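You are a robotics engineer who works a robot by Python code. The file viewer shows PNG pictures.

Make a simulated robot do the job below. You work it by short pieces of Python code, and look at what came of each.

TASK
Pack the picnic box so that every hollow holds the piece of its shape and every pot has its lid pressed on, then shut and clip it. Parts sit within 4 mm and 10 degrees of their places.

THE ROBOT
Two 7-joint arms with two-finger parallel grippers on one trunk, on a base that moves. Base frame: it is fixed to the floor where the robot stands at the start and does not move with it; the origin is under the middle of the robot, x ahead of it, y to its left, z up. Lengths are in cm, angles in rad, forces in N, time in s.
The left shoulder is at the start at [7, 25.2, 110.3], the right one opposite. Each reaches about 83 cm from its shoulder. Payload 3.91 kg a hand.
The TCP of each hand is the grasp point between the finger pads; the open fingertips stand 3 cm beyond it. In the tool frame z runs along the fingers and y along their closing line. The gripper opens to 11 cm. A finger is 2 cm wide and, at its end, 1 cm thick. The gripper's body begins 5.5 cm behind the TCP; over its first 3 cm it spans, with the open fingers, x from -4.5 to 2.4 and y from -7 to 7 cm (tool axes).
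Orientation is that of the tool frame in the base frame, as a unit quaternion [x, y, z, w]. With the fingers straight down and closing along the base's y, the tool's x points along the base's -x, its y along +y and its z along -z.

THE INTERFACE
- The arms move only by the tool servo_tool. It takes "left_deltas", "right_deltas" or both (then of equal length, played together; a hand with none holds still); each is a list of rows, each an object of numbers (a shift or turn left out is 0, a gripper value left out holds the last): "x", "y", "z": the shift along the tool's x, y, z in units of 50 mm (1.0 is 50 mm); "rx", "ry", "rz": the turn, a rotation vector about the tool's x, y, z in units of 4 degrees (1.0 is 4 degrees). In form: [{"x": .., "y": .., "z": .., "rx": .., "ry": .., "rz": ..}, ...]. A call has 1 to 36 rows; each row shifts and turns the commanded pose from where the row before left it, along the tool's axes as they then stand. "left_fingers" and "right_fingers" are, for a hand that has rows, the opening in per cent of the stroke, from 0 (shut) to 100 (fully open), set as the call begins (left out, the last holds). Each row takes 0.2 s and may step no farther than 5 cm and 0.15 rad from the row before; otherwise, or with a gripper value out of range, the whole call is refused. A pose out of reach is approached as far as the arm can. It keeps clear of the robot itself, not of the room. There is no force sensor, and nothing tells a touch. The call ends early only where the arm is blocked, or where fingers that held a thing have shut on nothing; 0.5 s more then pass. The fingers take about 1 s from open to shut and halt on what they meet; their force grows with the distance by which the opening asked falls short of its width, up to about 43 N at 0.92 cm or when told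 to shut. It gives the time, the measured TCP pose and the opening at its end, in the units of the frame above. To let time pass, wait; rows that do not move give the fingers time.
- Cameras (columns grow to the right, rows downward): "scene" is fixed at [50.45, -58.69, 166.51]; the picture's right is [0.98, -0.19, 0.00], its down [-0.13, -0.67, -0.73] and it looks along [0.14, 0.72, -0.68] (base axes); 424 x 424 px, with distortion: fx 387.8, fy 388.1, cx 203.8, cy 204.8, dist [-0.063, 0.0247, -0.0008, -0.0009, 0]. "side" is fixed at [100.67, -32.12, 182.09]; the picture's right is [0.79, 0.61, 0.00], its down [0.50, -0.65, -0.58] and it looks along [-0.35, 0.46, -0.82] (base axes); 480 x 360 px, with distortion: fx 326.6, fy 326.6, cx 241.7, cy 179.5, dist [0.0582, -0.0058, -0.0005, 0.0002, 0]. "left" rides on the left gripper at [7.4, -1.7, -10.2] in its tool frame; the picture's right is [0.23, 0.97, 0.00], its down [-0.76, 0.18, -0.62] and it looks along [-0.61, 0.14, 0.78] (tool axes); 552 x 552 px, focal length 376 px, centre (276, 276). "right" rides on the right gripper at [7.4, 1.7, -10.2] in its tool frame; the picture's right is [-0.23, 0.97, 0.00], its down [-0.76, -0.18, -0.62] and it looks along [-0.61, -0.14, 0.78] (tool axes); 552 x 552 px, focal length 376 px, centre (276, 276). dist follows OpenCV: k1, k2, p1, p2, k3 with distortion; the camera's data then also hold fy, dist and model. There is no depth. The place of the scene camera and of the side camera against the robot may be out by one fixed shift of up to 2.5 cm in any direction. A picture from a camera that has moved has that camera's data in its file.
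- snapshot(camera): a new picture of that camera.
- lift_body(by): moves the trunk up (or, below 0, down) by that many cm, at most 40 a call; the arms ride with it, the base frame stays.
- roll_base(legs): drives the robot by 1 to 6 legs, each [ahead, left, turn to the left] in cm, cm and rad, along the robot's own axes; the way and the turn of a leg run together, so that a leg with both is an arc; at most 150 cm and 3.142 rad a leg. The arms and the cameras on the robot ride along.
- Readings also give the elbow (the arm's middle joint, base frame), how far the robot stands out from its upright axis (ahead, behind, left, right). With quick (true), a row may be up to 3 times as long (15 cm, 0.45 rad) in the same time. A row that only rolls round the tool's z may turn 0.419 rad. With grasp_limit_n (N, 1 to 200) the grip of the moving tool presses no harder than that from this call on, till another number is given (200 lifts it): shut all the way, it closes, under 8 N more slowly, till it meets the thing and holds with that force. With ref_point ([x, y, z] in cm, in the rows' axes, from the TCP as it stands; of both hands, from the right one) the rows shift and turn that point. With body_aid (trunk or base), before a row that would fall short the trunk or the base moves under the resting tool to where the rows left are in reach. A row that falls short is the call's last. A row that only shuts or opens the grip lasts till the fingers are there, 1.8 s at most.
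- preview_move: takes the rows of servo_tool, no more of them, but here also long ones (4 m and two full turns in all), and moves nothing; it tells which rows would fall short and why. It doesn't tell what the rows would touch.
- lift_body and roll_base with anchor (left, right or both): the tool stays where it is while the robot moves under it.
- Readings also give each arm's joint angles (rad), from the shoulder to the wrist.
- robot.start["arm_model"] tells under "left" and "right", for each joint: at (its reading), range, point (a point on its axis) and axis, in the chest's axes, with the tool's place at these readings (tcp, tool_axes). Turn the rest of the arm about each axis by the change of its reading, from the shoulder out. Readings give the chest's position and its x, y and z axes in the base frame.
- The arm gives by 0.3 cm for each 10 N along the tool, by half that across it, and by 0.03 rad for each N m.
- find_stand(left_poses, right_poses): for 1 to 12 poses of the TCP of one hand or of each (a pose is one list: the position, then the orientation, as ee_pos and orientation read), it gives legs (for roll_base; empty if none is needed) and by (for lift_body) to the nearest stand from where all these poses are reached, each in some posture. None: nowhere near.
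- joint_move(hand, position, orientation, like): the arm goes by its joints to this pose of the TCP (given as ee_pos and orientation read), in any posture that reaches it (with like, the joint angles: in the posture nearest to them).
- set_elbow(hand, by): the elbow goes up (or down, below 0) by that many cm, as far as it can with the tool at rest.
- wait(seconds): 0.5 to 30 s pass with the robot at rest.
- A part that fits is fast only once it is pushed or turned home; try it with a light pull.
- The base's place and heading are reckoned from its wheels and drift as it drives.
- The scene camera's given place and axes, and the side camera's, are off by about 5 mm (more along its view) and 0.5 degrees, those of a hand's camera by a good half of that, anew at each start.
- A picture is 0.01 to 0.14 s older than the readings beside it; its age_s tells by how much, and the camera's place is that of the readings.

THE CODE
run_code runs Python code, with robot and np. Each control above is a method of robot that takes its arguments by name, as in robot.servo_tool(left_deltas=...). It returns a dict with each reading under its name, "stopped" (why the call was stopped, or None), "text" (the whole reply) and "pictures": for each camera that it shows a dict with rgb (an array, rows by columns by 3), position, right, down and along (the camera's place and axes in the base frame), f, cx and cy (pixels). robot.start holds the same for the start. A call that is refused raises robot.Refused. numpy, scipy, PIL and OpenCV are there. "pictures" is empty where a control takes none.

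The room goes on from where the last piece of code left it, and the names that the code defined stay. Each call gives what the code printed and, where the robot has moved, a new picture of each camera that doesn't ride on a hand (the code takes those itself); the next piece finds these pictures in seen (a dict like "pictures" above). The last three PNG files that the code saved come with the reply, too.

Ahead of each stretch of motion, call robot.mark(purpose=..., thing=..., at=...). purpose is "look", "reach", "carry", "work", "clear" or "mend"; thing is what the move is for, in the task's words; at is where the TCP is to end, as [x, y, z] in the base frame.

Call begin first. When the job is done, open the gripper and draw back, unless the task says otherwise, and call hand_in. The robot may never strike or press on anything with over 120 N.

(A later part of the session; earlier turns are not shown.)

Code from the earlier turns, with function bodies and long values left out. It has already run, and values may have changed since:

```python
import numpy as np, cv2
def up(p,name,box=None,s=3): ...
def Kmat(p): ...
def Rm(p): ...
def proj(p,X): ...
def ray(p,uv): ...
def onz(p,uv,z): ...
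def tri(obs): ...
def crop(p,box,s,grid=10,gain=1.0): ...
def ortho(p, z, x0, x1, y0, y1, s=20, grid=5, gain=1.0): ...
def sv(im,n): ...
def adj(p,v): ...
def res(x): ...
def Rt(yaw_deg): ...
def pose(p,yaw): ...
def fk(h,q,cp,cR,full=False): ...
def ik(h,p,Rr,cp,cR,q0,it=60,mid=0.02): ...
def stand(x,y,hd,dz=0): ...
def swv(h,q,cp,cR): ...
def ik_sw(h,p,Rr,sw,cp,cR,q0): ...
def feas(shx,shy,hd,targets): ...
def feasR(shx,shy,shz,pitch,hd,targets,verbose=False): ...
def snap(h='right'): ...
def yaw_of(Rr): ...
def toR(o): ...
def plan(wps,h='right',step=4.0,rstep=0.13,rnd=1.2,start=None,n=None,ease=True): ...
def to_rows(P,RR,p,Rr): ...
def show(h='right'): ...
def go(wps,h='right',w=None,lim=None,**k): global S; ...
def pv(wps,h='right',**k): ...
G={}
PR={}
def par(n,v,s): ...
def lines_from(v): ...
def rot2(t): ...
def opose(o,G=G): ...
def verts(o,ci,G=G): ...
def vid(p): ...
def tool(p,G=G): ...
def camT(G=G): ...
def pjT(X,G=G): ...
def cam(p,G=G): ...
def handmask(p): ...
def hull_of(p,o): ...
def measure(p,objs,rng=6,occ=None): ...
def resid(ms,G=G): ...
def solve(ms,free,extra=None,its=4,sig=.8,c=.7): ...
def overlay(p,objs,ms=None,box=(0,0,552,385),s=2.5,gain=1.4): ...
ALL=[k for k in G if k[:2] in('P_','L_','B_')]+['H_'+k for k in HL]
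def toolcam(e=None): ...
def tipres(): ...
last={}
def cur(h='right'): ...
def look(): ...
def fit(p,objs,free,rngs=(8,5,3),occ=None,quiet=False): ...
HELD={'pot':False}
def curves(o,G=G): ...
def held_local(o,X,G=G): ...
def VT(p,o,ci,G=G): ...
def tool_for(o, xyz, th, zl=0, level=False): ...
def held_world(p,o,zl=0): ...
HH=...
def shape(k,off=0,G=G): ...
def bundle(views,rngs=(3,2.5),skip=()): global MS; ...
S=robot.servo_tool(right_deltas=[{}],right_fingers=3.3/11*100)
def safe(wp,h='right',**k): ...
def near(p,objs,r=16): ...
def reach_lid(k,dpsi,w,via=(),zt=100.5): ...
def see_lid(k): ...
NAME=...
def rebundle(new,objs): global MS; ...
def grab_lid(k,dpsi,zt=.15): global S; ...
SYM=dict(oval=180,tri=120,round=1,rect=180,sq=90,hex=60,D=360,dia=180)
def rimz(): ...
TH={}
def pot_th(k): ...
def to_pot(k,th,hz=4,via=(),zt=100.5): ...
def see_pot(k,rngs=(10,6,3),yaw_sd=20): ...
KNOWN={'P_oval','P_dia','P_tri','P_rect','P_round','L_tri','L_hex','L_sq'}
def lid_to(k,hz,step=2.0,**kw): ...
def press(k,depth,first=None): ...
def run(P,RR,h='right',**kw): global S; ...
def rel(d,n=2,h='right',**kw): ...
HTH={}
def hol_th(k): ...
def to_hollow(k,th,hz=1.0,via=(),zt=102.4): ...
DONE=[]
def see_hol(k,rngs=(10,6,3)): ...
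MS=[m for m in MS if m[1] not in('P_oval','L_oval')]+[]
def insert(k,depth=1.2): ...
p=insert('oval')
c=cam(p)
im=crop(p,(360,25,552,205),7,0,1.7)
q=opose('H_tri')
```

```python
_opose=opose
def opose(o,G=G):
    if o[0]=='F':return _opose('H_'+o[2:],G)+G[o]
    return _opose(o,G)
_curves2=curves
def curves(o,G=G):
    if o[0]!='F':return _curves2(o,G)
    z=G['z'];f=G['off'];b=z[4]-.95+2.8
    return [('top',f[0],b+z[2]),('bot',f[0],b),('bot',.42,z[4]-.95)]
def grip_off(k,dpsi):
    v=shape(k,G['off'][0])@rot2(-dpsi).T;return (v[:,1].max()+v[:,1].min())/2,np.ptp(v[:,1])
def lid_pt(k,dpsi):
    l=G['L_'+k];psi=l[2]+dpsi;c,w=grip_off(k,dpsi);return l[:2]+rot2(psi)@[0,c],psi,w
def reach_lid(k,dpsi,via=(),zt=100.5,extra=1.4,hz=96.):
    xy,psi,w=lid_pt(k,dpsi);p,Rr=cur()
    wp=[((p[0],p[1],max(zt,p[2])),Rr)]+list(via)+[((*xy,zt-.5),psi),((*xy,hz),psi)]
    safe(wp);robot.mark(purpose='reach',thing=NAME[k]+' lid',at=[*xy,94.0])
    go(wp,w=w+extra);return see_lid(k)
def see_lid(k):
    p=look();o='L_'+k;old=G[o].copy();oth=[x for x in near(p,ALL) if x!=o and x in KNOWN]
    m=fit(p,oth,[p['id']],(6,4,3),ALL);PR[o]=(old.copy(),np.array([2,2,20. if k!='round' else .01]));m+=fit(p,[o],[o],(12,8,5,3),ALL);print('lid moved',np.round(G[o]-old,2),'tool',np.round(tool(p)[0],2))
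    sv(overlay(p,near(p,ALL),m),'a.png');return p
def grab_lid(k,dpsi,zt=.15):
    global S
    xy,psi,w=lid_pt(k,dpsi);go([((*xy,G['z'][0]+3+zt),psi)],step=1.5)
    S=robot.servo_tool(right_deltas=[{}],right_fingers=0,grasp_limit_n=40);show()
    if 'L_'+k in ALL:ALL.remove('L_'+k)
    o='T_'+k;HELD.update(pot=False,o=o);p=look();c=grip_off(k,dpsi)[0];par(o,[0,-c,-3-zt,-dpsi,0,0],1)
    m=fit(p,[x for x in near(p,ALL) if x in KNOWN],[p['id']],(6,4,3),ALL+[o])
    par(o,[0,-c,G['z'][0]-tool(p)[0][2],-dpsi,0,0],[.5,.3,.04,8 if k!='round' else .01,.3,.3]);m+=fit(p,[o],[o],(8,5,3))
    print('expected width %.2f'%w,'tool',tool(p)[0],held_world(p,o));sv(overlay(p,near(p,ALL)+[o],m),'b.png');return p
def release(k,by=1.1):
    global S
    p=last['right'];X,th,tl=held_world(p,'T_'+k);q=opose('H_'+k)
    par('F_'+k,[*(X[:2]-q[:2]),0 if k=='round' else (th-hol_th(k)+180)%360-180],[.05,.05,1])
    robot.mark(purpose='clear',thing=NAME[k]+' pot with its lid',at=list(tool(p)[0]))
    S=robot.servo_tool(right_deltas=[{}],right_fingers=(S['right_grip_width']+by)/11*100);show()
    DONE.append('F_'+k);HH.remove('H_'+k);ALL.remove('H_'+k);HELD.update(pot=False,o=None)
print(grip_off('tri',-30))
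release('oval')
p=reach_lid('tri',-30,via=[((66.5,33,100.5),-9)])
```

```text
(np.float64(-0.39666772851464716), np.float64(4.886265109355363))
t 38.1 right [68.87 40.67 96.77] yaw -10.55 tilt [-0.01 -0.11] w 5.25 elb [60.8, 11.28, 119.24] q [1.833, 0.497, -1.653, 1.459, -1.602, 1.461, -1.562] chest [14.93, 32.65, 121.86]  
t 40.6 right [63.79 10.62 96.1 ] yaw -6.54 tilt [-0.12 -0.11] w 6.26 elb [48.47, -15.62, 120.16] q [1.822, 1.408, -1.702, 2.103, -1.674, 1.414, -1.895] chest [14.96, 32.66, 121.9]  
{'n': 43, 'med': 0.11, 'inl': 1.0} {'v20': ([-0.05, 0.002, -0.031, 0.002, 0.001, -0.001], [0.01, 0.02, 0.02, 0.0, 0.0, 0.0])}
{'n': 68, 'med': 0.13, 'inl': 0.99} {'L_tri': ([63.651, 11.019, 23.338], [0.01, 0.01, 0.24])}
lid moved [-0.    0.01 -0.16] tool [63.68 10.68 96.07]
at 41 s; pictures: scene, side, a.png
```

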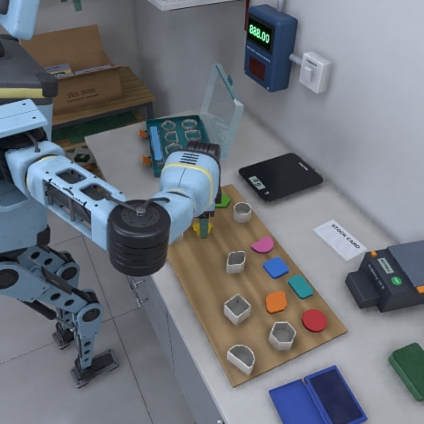

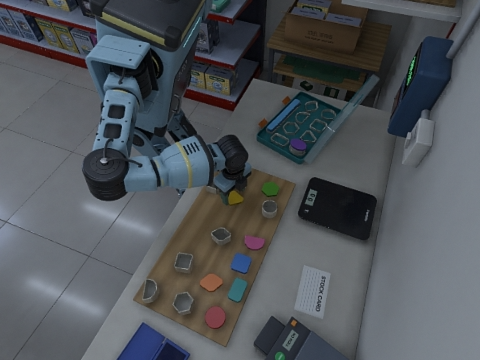

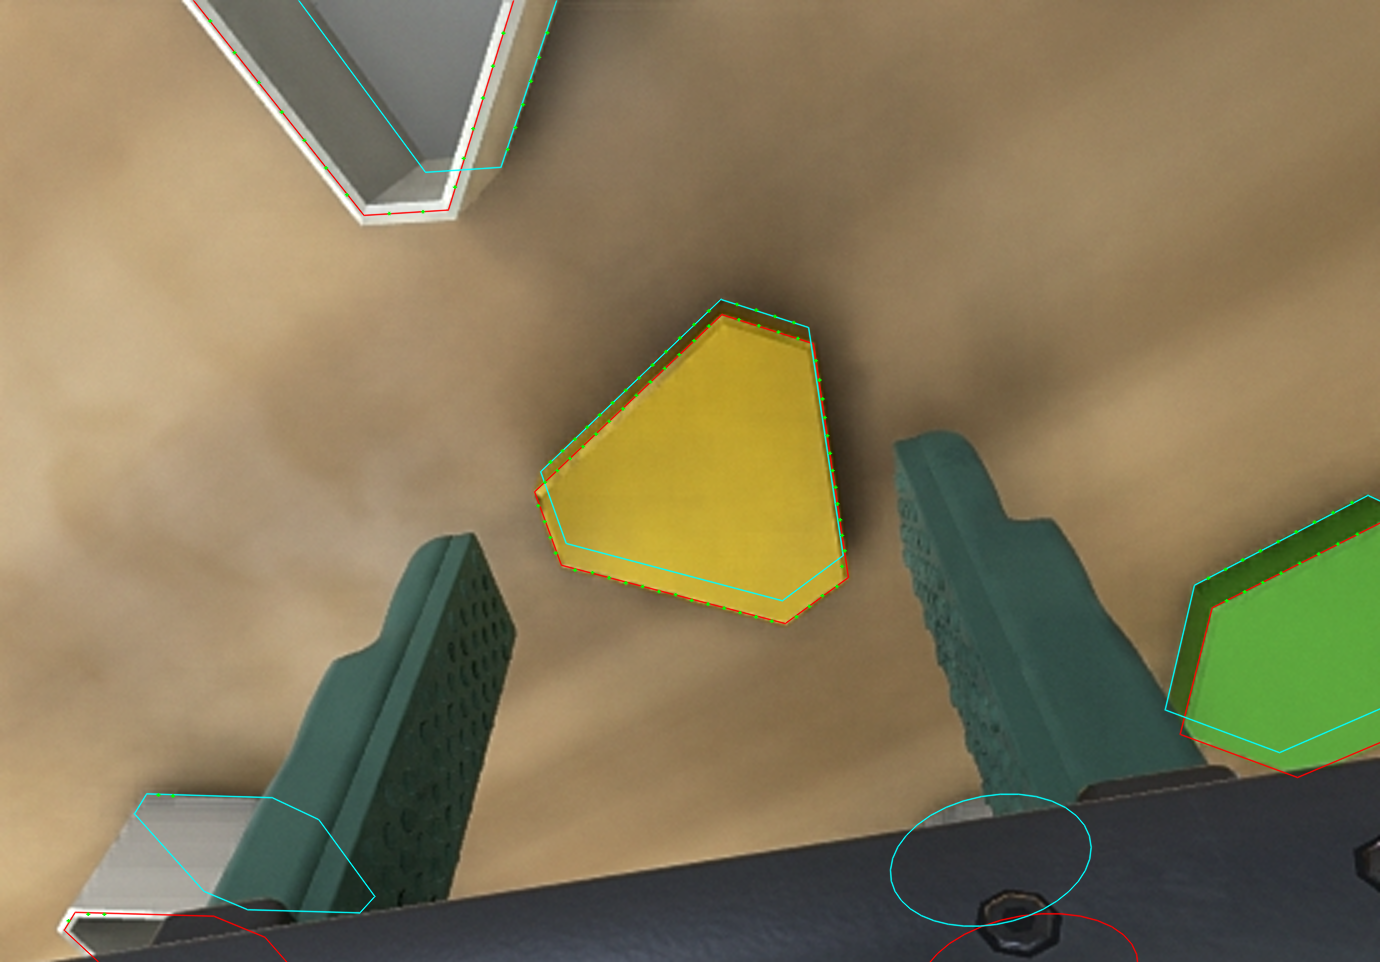

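```python
p=grab_lid('tri',-30)
assert abs(S['right_grip_width']-4.85)<.25
def to_pot(k,th,hz=.6,via=(),zt=100.5,yaw_sd=1):
    TH[k]=th;o='T_'+k;q=G['P_'+k];p,Rr=cur();pt,Rn=tool_for(o,(q[0],q[1],rimz()+hz),pot_th(k))
    wp=[((p[0],p[1],zt),Rr)]+list(via)+([((pt[0],pt[1],zt),Rn)] if pt[2]<zt-.5 else [])+[(pt,Rn)]
    safe(wp,rnd=.8);robot.mark(purpose='carry',thing=NAME[k]+' lid',at=[pt[0],pt[1],rimz()+3.1]);go(wp,rnd=.8);return see_pot(k,yaw_sd=yaw_sd)
p=to_pot('tri',-16.4,.6,zt=99.8)
```

```text
t 41.5 right [63.72 10.51 94.11] yaw -6.54 tilt [ 0.34 -0.13] w 6.26 elb [48.35, -15.34, 119.94] q [1.78, 1.403, -1.721, 2.098, -1.719, 1.365, -1.885] chest [14.95, 32.65, 121.91]  
t 42.6 right [63.7  10.5  94.12] yaw -6.54 tilt [ 0.34 -0.13] w 4.82 elb [48.35, -15.34, 119.94] q [1.78, 1.403, -1.721, 2.098, -1.721, 1.365, -1.885] chest [14.94, 32.64, 121.91]  
{'n': 49, 'med': 0.19, 'inl': 1.0} {'v21': ([-0.091, 0.055, -0.03, 0.002, 0.001, -0.001], [0.01, 0.01, 0.02, 0.0, 0.0, 0.0])}
{'n': 50, 'med': 0.1, 'inl': 1.0} {'T_tri': ([0.003, 0.422, -3.196, 29.893, -0.065, 0.01], [0.01, 0.01, 0.03, 0.27, 0.27, 0.25])}
expected width 4.89 tool [63.56940545 10.5540895  94.06779489] (array([63.63402276, 10.9667286 , 90.8713652 ]), np.float64(23.288420230571845), array([-0.22544798,  0.16875075]))
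t 44.9 right [55.33  9.58 97.9 ] yaw -46.16 tilt [0. 0.] w 4.82 elb [43.47, -18.46, 120.76] q [1.768, 1.58, -1.625, 2.417, -1.695, 1.461, -1.061] chest [14.96, 32.64, 121.9]  
{'n': 50, 'med': 0.11, 'inl': 1.0} {'T_tri': ([0.004, 0.423, -3.186, 29.96, -0.017, -0.046], [0.01, 0.01, 0.03, 0.28, 0.27, 0.25])}
{'n': 12, 'med': 0.12, 'inl': 0.83} {'v22': ([-0.019, 0.078, -0.021, 0.0, 0.0, 0.0], [0.02, 0.01, 0.06, 0.0, 0.0, 0.0])}
{'n': 14, 'med': 0.05, 'inl': 1.0} {'P_tri': ([55.612, 9.95, 103.474], [0.01, 0.03, 0.49])}
pot moved [ 0.02  0.   -0.11] | lid-pot [-0.032 -0.038  0.596] dth 0.33 tilt [0.03 0.1 ] tool [55.27  9.62 97.88]
at 45 s; pictures: scene, side, b.png, a.png
```

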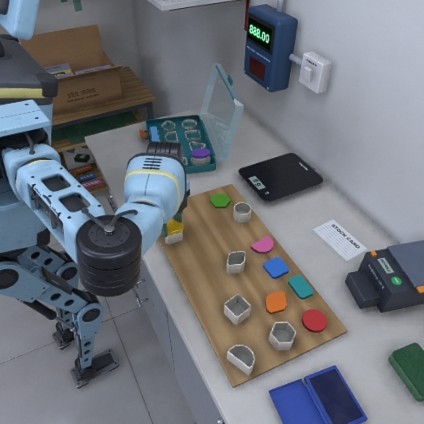

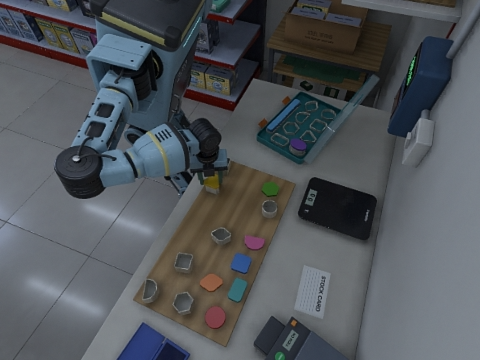

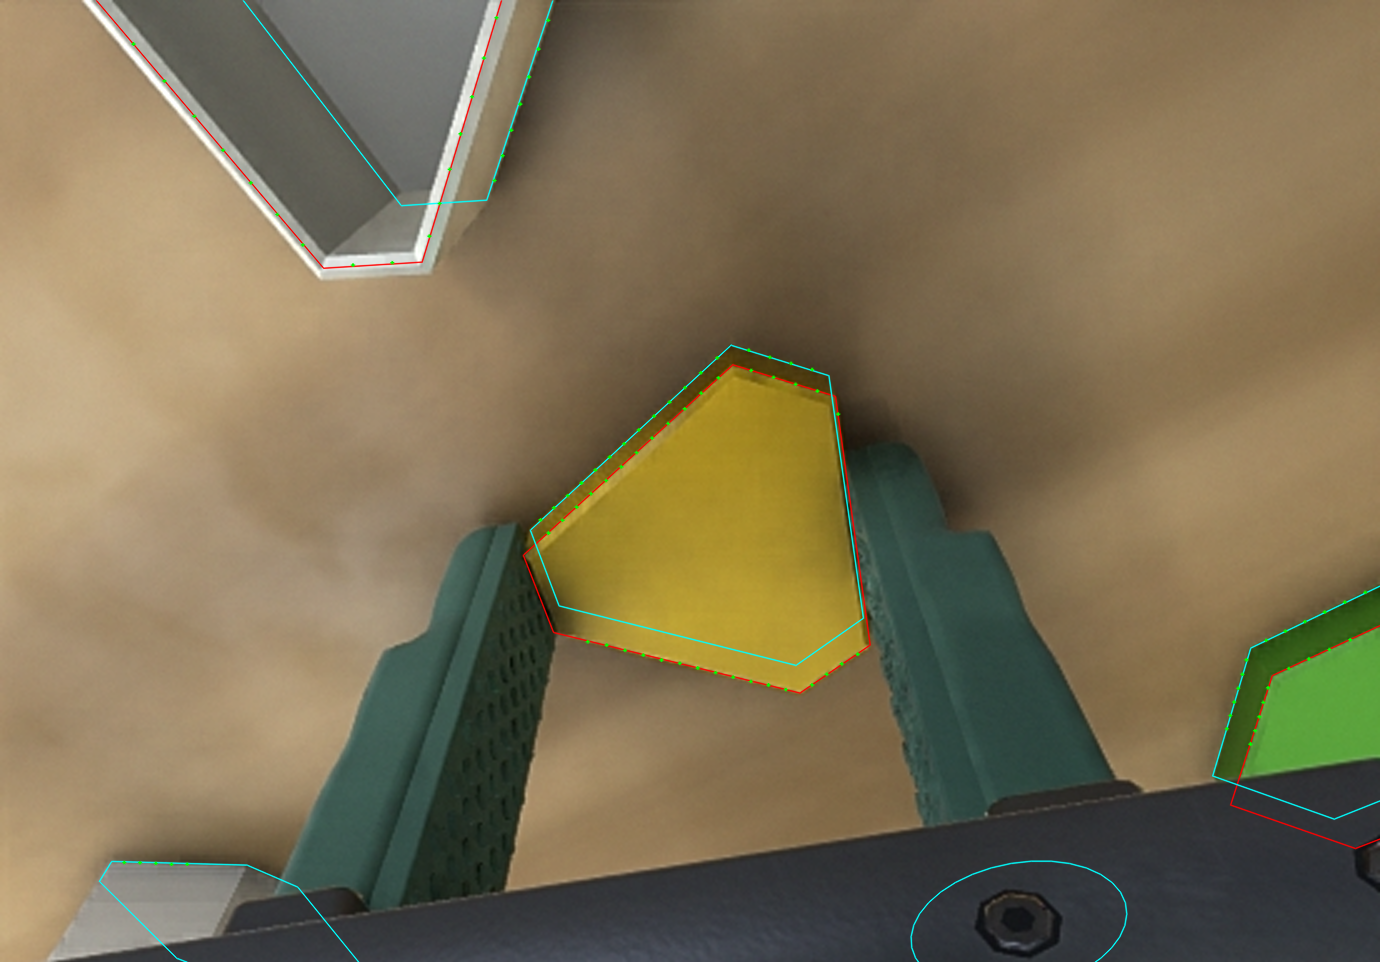

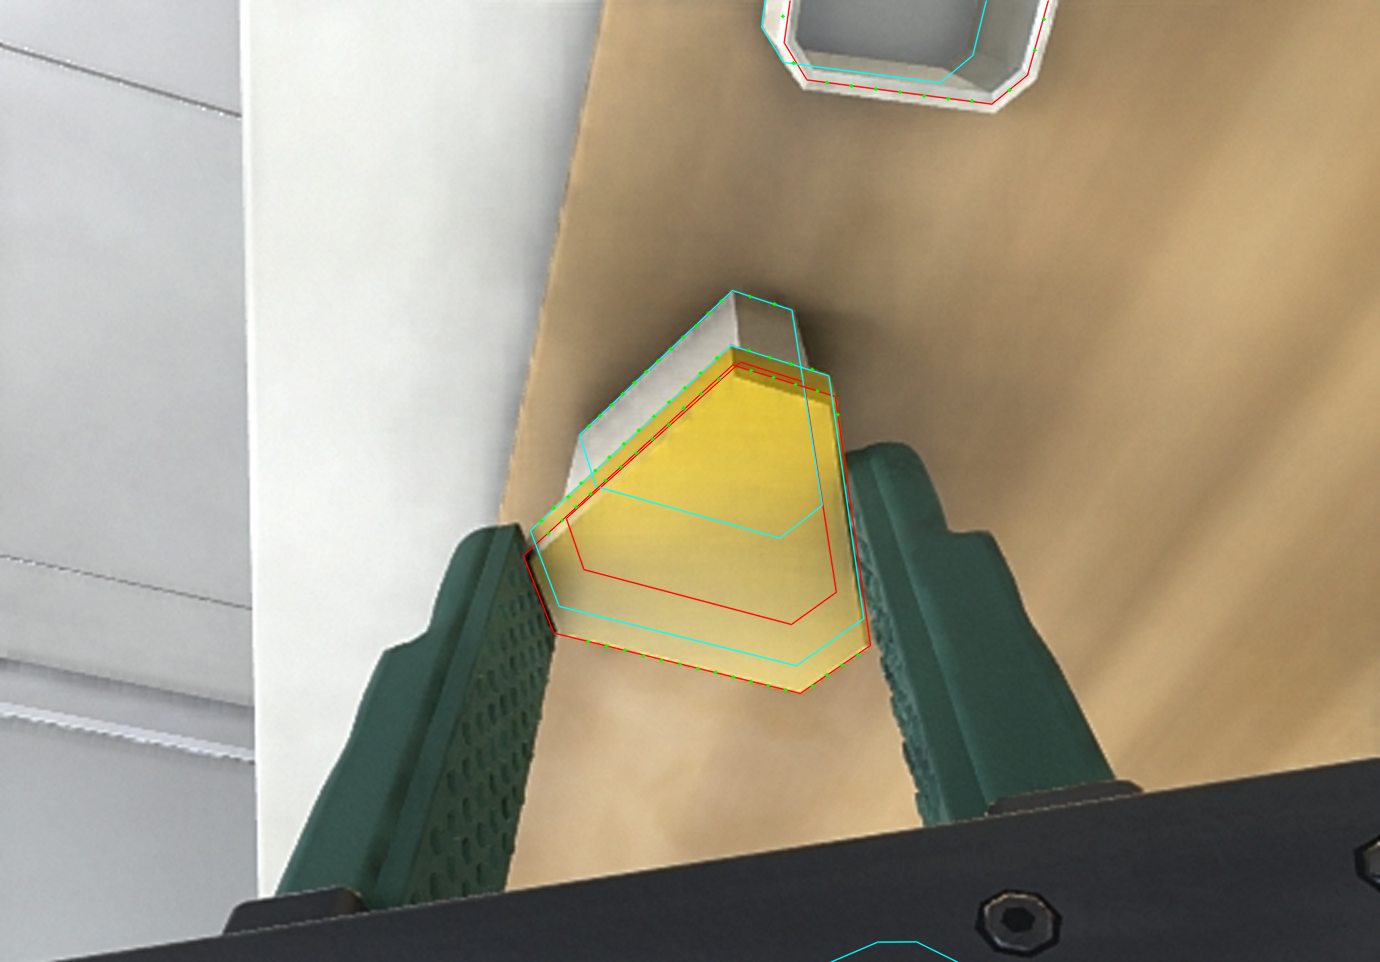

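```python
def pull(k,d=2.4):
    o='T_'+k;pb=last['right'];robot.mark(purpose='work',thing=NAME[k]+' lid',at=list(cur()[0]+[0,0,1]))
    rel((0,0,d),3);p=look();HELD['pot']=True
    m=fit(p,[x for x in near(p,ALL) if x in KNOWN and x!='P_'+k],[p['id']],(6,4,3),ALL+[o],quiet=True)
    m=fit(p,[o],[o],(4,3));r=[np.round(np.median(r_),2) for r_,m_ in zip(resid(m),m) if m_[2]==2]
    print('lifted %.2f'%(tool(p)[0][2]-tool(pb)[0][2]),'pot edge resid',r)
    bx=(190,95,370,300);sv(np.hstack([overlay(pb,[o],None,bx,4),overlay(p,[o],m,bx,4)]),'b.png');return p
p=press('tri',1.75)
if held_world(p,'T_tri')[0][2]-rimz()<-.33: p=pull('tri')
```

```text
t 46.6 right [55.26  9.75 96.83] yaw -46.67 tilt [ 0.17 -0.2 ] w 4.82 elb [43.79, -18.41, 120.8] q [1.735, 1.567, -1.637, 2.407, -1.733, 1.429, -1.049] chest [14.78, 32.63, 121.74]  
{'n': 50, 'med': 0.1, 'inl': 1.0} {'T_tri': ([0.002, 0.422, -3.187, 29.889, -0.043, -0.03], [0.01, 0.01, 0.03, 0.27, 0.27, 0.25])}
{'n': 12, 'med': 0.1, 'inl': 1.0} {'v23': ([0.002, 0.042, 0.016, 0.0, -0.0, -0.0], [0.02, 0.01, 0.05, 0.0, 0.0, 0.0])}
{'n': 13, 'med': 0.07, 'inl': 1.0} {'P_tri': ([55.605, 9.998, 103.395], [0.02, 0.04, 0.37])}
pot moved [-0.01  0.05 -0.08] | lid-pot [ 0.001 -0.003 -0.5  ] dth -0.20 tilt [-0.25  0.22] tool [55.28  9.72 96.79]
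t 47.7 right [55.43  9.62 98.  ] yaw -46.67 tilt [0. 0.] w 4.82 elb [43.7, -18.56, 120.66] q [1.752, 1.574, -1.602, 2.412, -1.691, 1.464, -1.054] chest [14.99, 32.63, 121.76]  
{'n': 63, 'med': 0.09, 'inl': 1.0} {'T_tri': ([0.002, 0.424, -3.185, 29.938, -0.04, -0.005], [0.01, 0.01, 0.02, 0.25, 0.23, 0.17])}
lifted 1.17 pot edge resid [np.float64(0.01)]
at 48 s; pictures: scene, side, a.png, b.png
```

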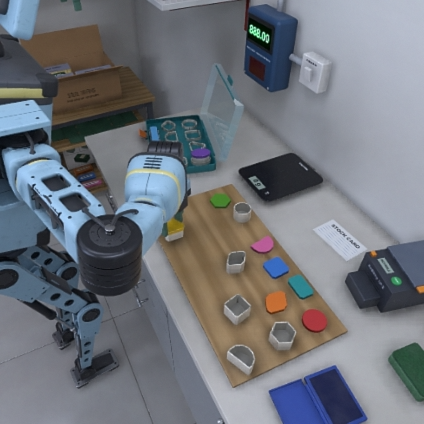

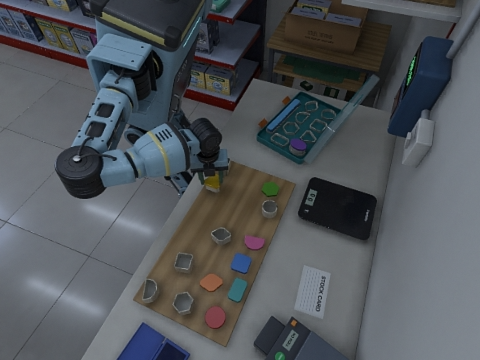

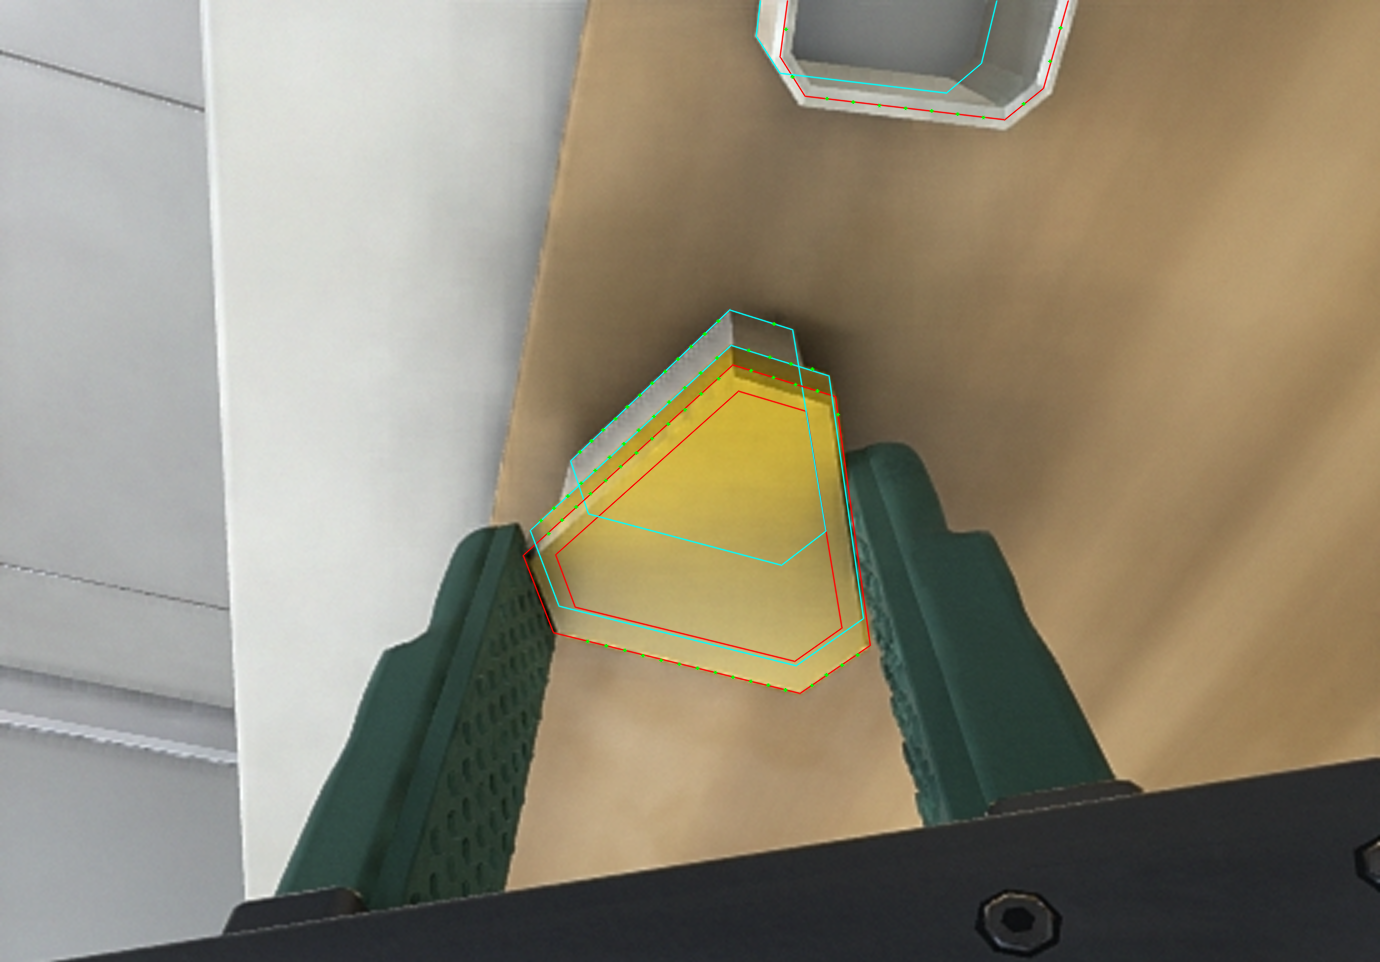

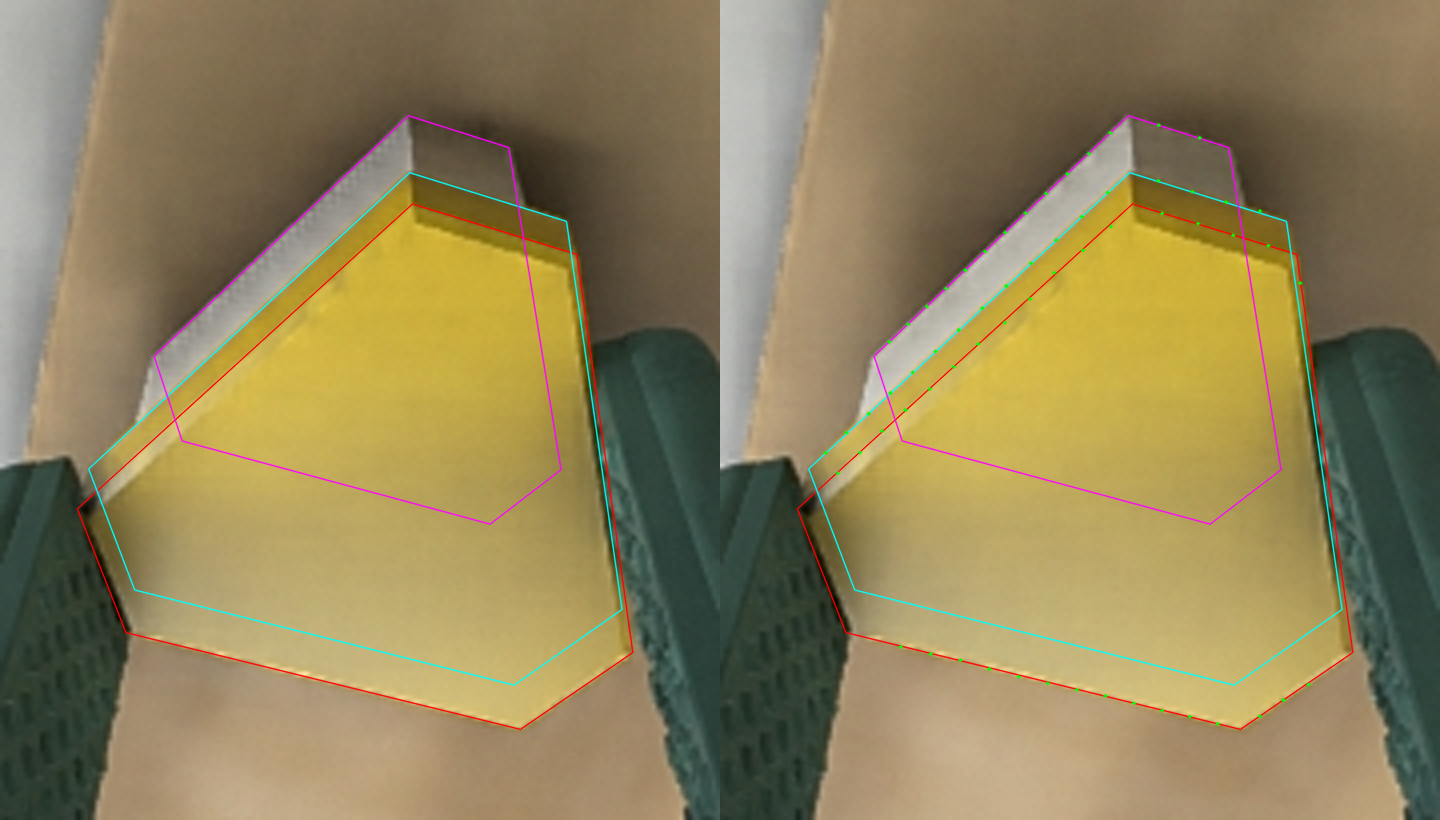

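```python
p=to_hollow('tri',0,1.2,via=[((64,39,102.4),-33)])
```

```text
t 50.8 right [68.62 47.83 99.63] yaw -29.80 tilt [0.06 0.22] w 4.82 elb [59.75, 18.12, 119.21] q [1.817, 0.284, -1.541, 1.232, -1.634, 1.557, -1.244] chest [14.97, 32.59, 121.79]  
{'n': 64, 'med': 0.12, 'inl': 1.0} {'T_tri': ([0.004, 0.418, -3.194, 29.984, -0.138, 0.099], [0.01, 0.01, 0.03, 0.25, 0.23, 0.17])}
{'n': 157, 'med': 0.11, 'inl': 0.97} {'v25': ([-0.056, -0.022, -0.009, -0.001, 0.0, -0.001], [0.01, 0.01, 0.01, 0.0, 0.0, 0.0])}
pot-hollow [-0.171  0.091  1.334] dth 0.23 tilt [ 0.07 -0.13] tool [68.47 47.81 99.59]
at 51 s; pictures: scene, side, a.png
```

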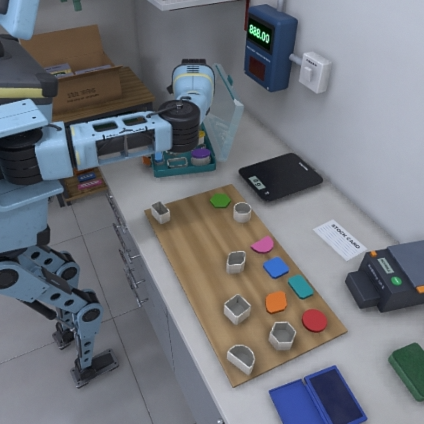

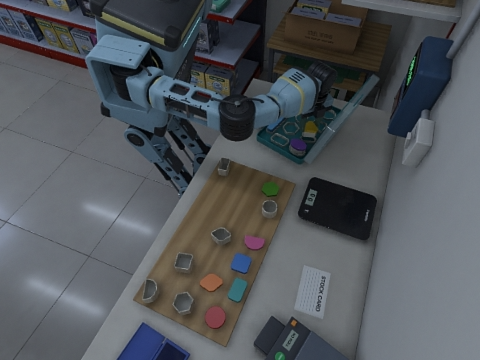

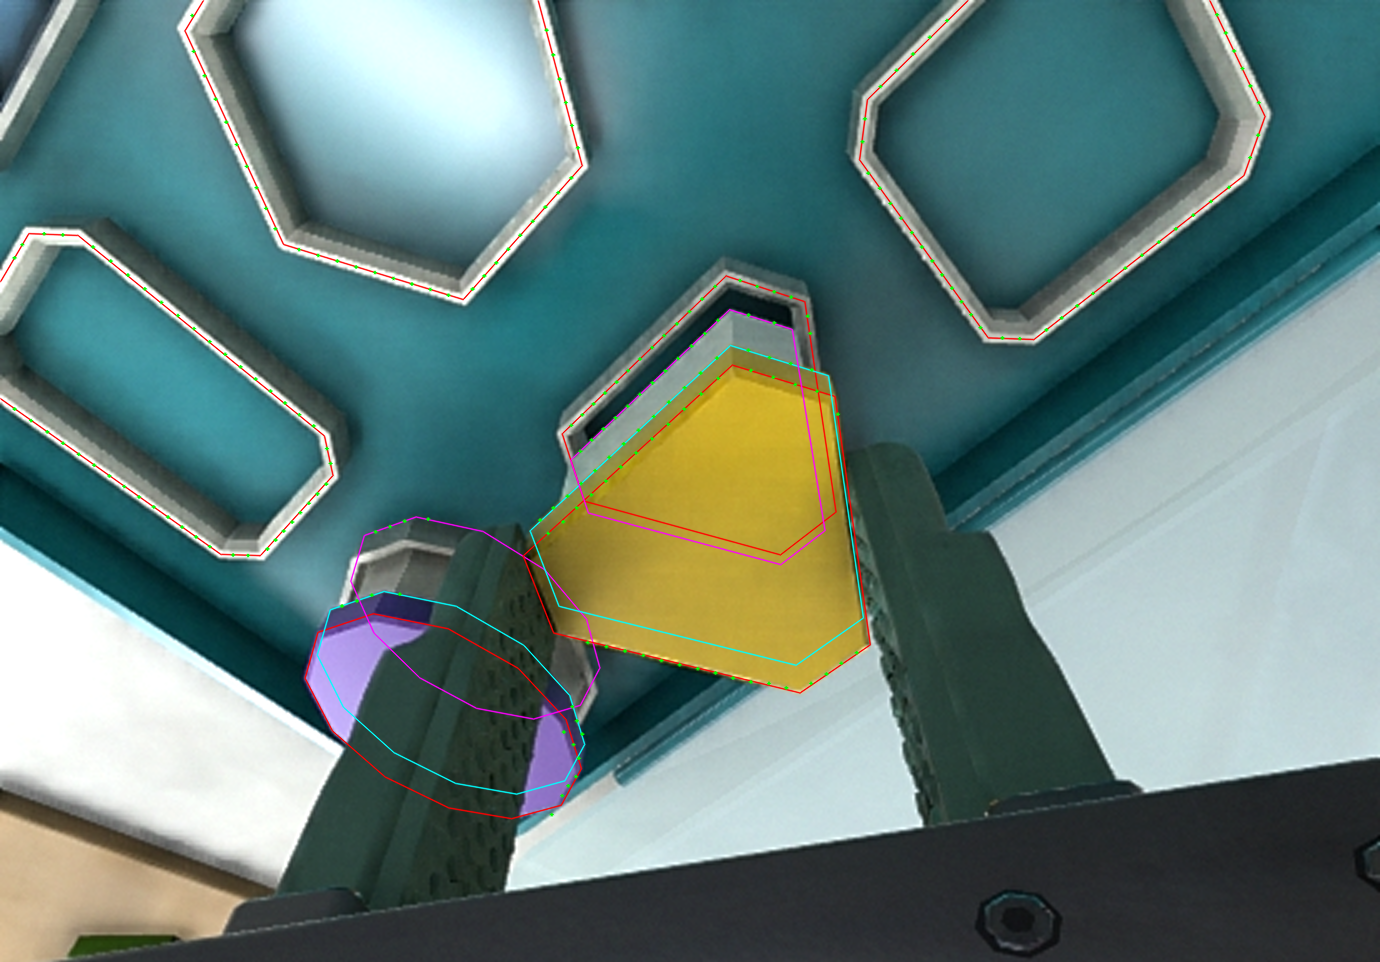

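```python
def seated(k):
    X,th,tl=held_world(last['right'],'T_'+k,-G['hang'][0]);d=X-np.r_[opose('H_'+k)[:2],G['z'][4]]
    return np.linalg.norm(d[:2])<.2 and abs(d[2]+.95)<.15 and abs(tl).max()<2
p=insert('tri');import shutil;shutil.copy('a.png','c.png')
assert seated('tri')
release('tri')
p=reach_lid('rect',0,via=[((65.5,40,100.7),-33),((67,26,100.7),-45)],zt=100.7)
```

```text
t 52.2 right [68.58 47.78 97.31] yaw -30.27 tilt [ 0.08 -0.14] w 4.82 elb [59.27, 18.33, 117.93] q [1.782, 0.281, -1.56, 1.218, -1.655, 1.525, -1.246] chest [14.84, 32.63, 121.81]  
{'n': 63, 'med': 0.21, 'inl': 0.98} {'T_tri': ([0.02, 0.433, -3.202, 30.033, 0.274, -0.462], [0.01, 0.01, 0.02, 0.27, 0.24, 0.18])}
{'n': 124, 'med': 0.2, 'inl': 0.99} {'v26': ([-0.059, -0.036, 0.005, -0.0, 0.001, -0.0], [0.01, 0.01, 0.01, 0.0, 0.0, 0.0])}
pot-hollow [-0.016 -0.064 -1.002] dth -0.12 tilt [-0.61  0.15] tool [68.56 47.68 97.26]
t 53.0 right [68.7  47.64 97.  ] yaw -30.27 tilt [ 0.08 -0.14] w 5.93 elb [59.38, 18.22, 117.71] q [1.778, 0.283, -1.56, 1.218, -1.658, 1.522, -1.248] chest [14.89, 32.65, 121.79]  
t 57.2 right [ 82.7  -11.31  95.98] yaw -75.46 tilt [-0.25  0.05] w 5.18 elb [52.12, -11.63, 119.04] q [1.723, 1.241, -1.548, 0.922, -1.532, 1.44, -1.716] chest [14.97, 32.65, 121.77]  
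{'n': 25, 'med': 0.1, 'inl': 0.92} {'v27': ([-0.015, -0.014, 0.038, 0.0, 0.0, 0.0], [0.02, 0.02, 0.05, 0.0, 0.0, 0.0])}
{'n': 62, 'med': 0.43, 'inl': 0.68} {'L_rect': ([82.6, -11.42, -76.268], [0.01, 0.01, 0.3])}
lid moved [ 0.05 -0.1  -0.46] tool [ 82.69 -11.35  96.02]
at 57 s; pictures: scene, side, c.png, a.png
```

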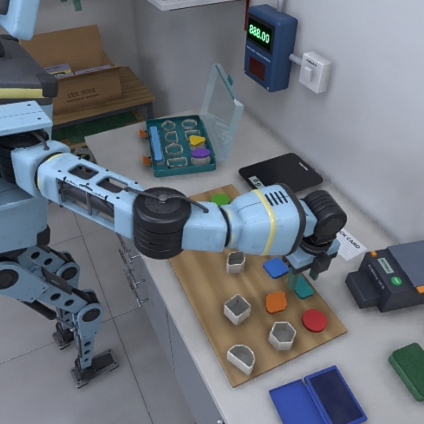

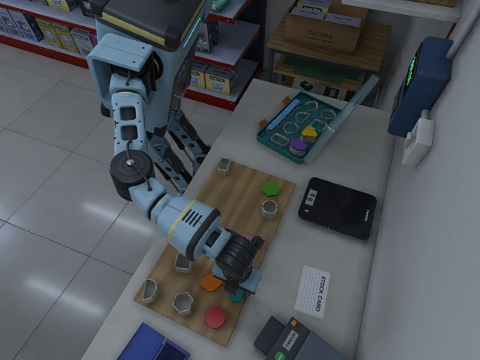

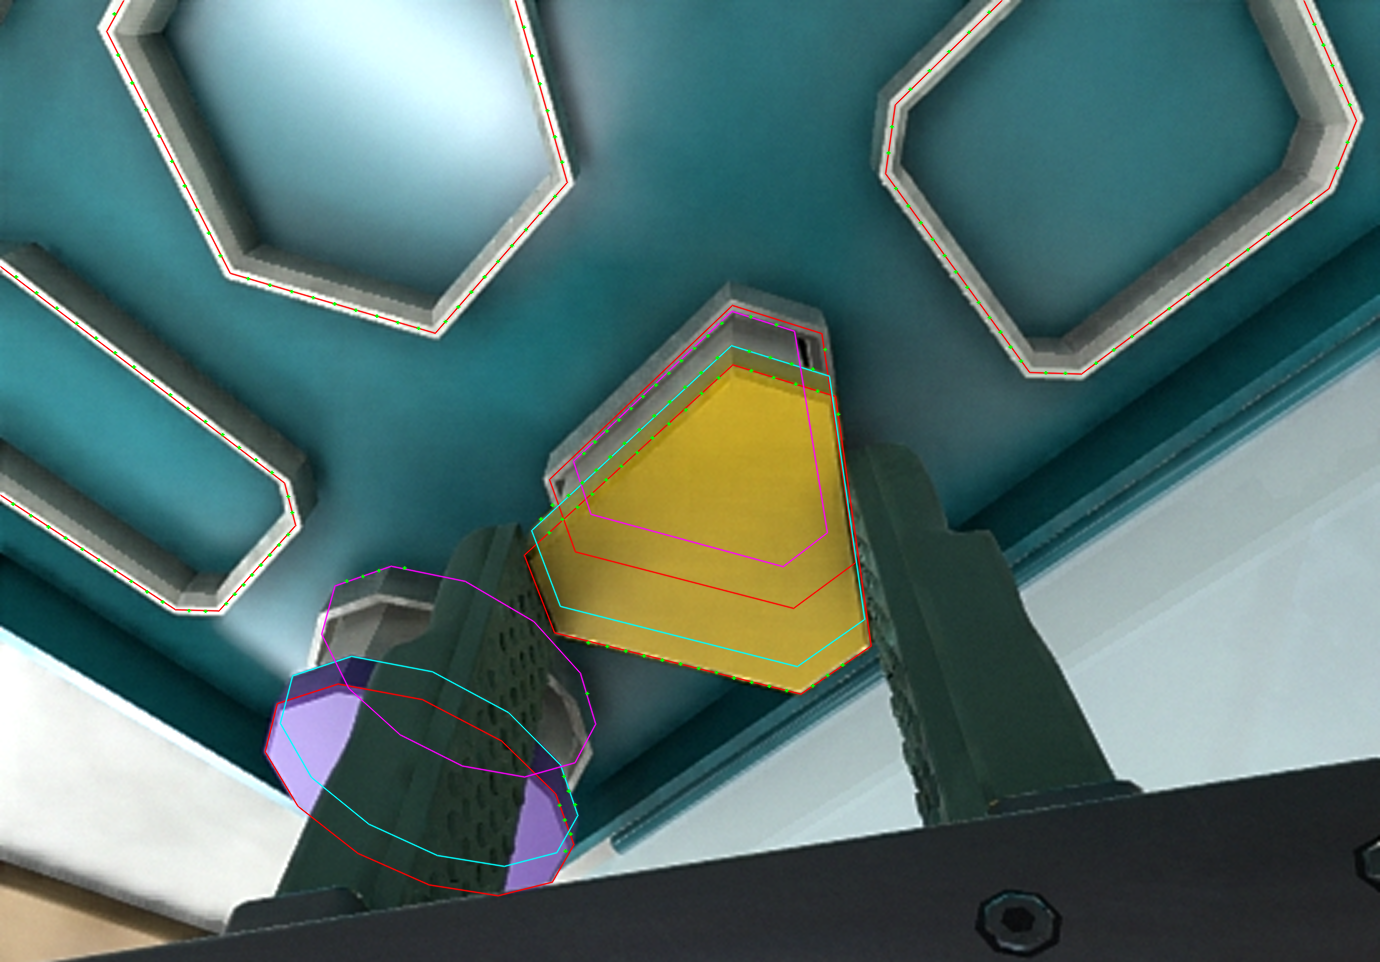

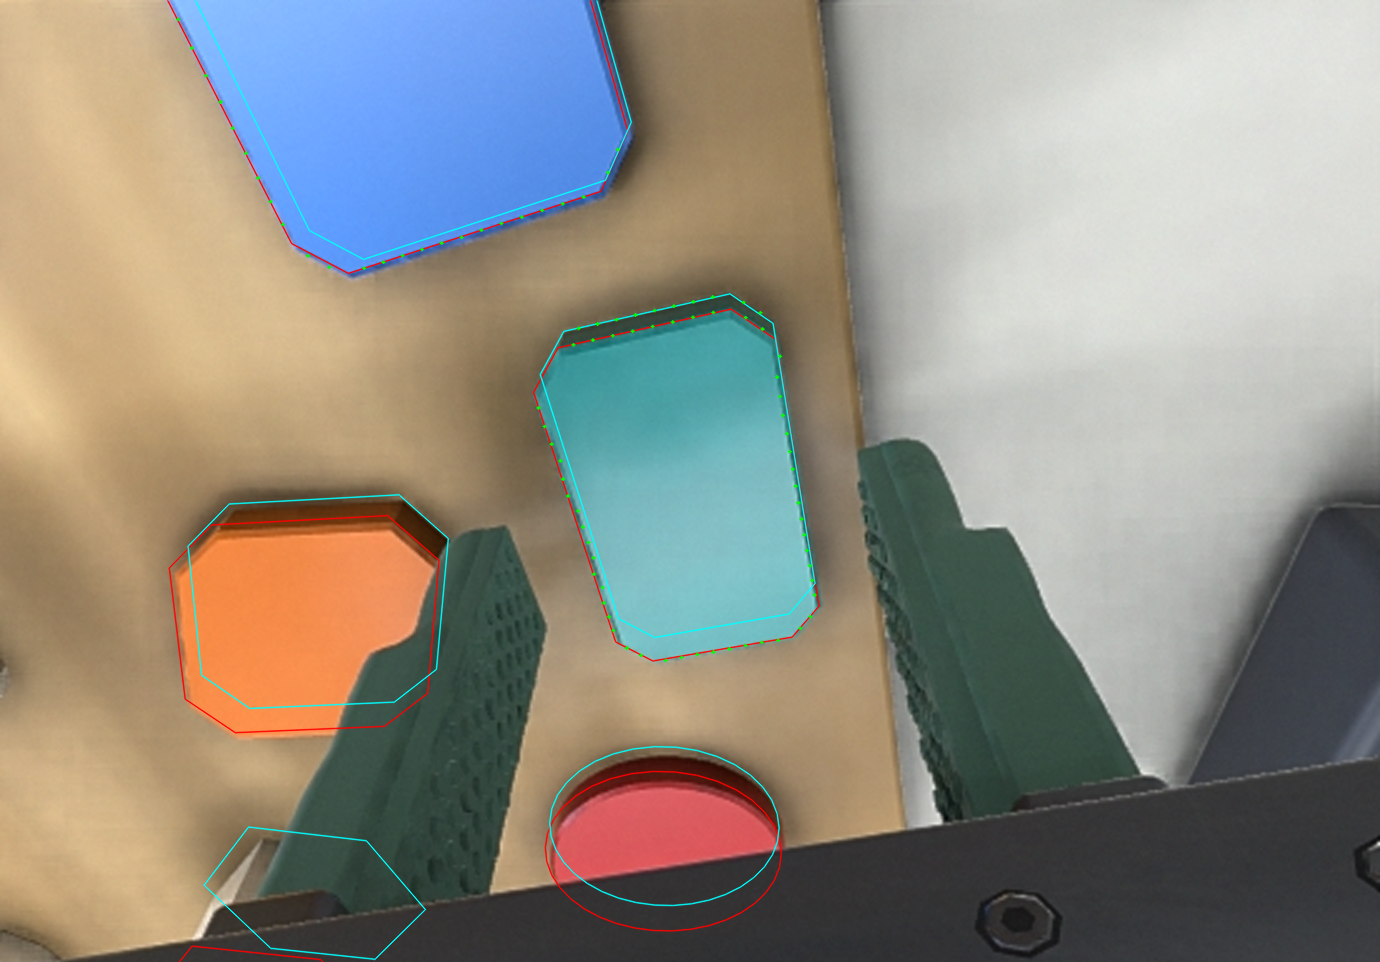

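```python
fit(p,['L_round'],['L_round'],(8,4,3),ALL)
p=grab_lid('rect',0)
assert abs(S['right_grip_width']-3.78)<.25
p=to_pot('rect',-65.6,.6,zt=100.)
```

```text
{'n': 26, 'med': 0.1, 'inl': 1.0} {'L_round': ([82.359, -20.407, -0.0], [0.02, 0.01, 20.0])}
t 58.0 right [ 82.47 -11.35  93.99] yaw -76.19 tilt [ 0.11 -0.23] w 5.18 elb [52.2, -11.86, 118.35] q [1.679, 1.246, -1.552, 0.937, -1.522, 1.388, -1.693] chest [14.98, 32.65, 121.76]  
t 59.0 right [ 82.46 -11.34  94.  ] yaw -76.19 tilt [ 0.11 -0.23] w 3.7 elb [52.2, -11.86, 118.35] q [1.679, 1.246, -1.552, 0.937, -1.522, 1.388, -1.693] chest [14.98, 32.66, 121.76]  
{'n': 25, 'med': 0.01, 'inl': 0.84} {'v28': ([-0.019, -0.012, 0.019, 0.0, 0.0, 0.0], [0.03, 0.02, 0.05, 0.0, 0.0, 0.0])}
{'n': 37, 'med': 0.09, 'inl': 0.95} {'T_rect': ([0.055, 0.025, -3.218, -0.111, 0.014, 0.037], [0.01, 0.01, 0.03, 0.37, 0.28, 0.24])}
expected width 3.80 tool [ 82.40495864 -11.36702179  94.07775945] (array([ 82.44771722, -11.42616331,  90.86024668]), np.float64(-76.38945142067074), array([-0.10120283,  0.1710742 ]))
t 62.3 right [53.48 18.55 97.76] yaw -65.51 tilt [0.15 0.45] w 3.7 elb [51.41, -12.05, 119.01] q [1.724, 1.265, -1.569, 2.442, -1.717, 1.504, -0.387] chest [14.97, 32.63, 121.77]  
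{'n': 37, 'med': 0.11, 'inl': 1.0} {'T_rect': ([0.056, 0.02, -3.223, -0.256, 0.035, 0.015], [0.01, 0.01, 0.03, 0.3, 0.28, 0.24])}
nothing measured
{'n': 8, 'med': 0.07, 'inl': 0.88} {'P_rect': ([53.438, 18.357, -65.267], [0.05, 0.02, 0.8])}
pot moved [ 0.05 -0.03  0.29] | lid-pot [0.093 0.163 0.486] dth -0.51 tilt [-0.19 -0.42] tool [53.48 18.54 97.81]
at 62 s; pictures: scene, side, b.png, a.png
```

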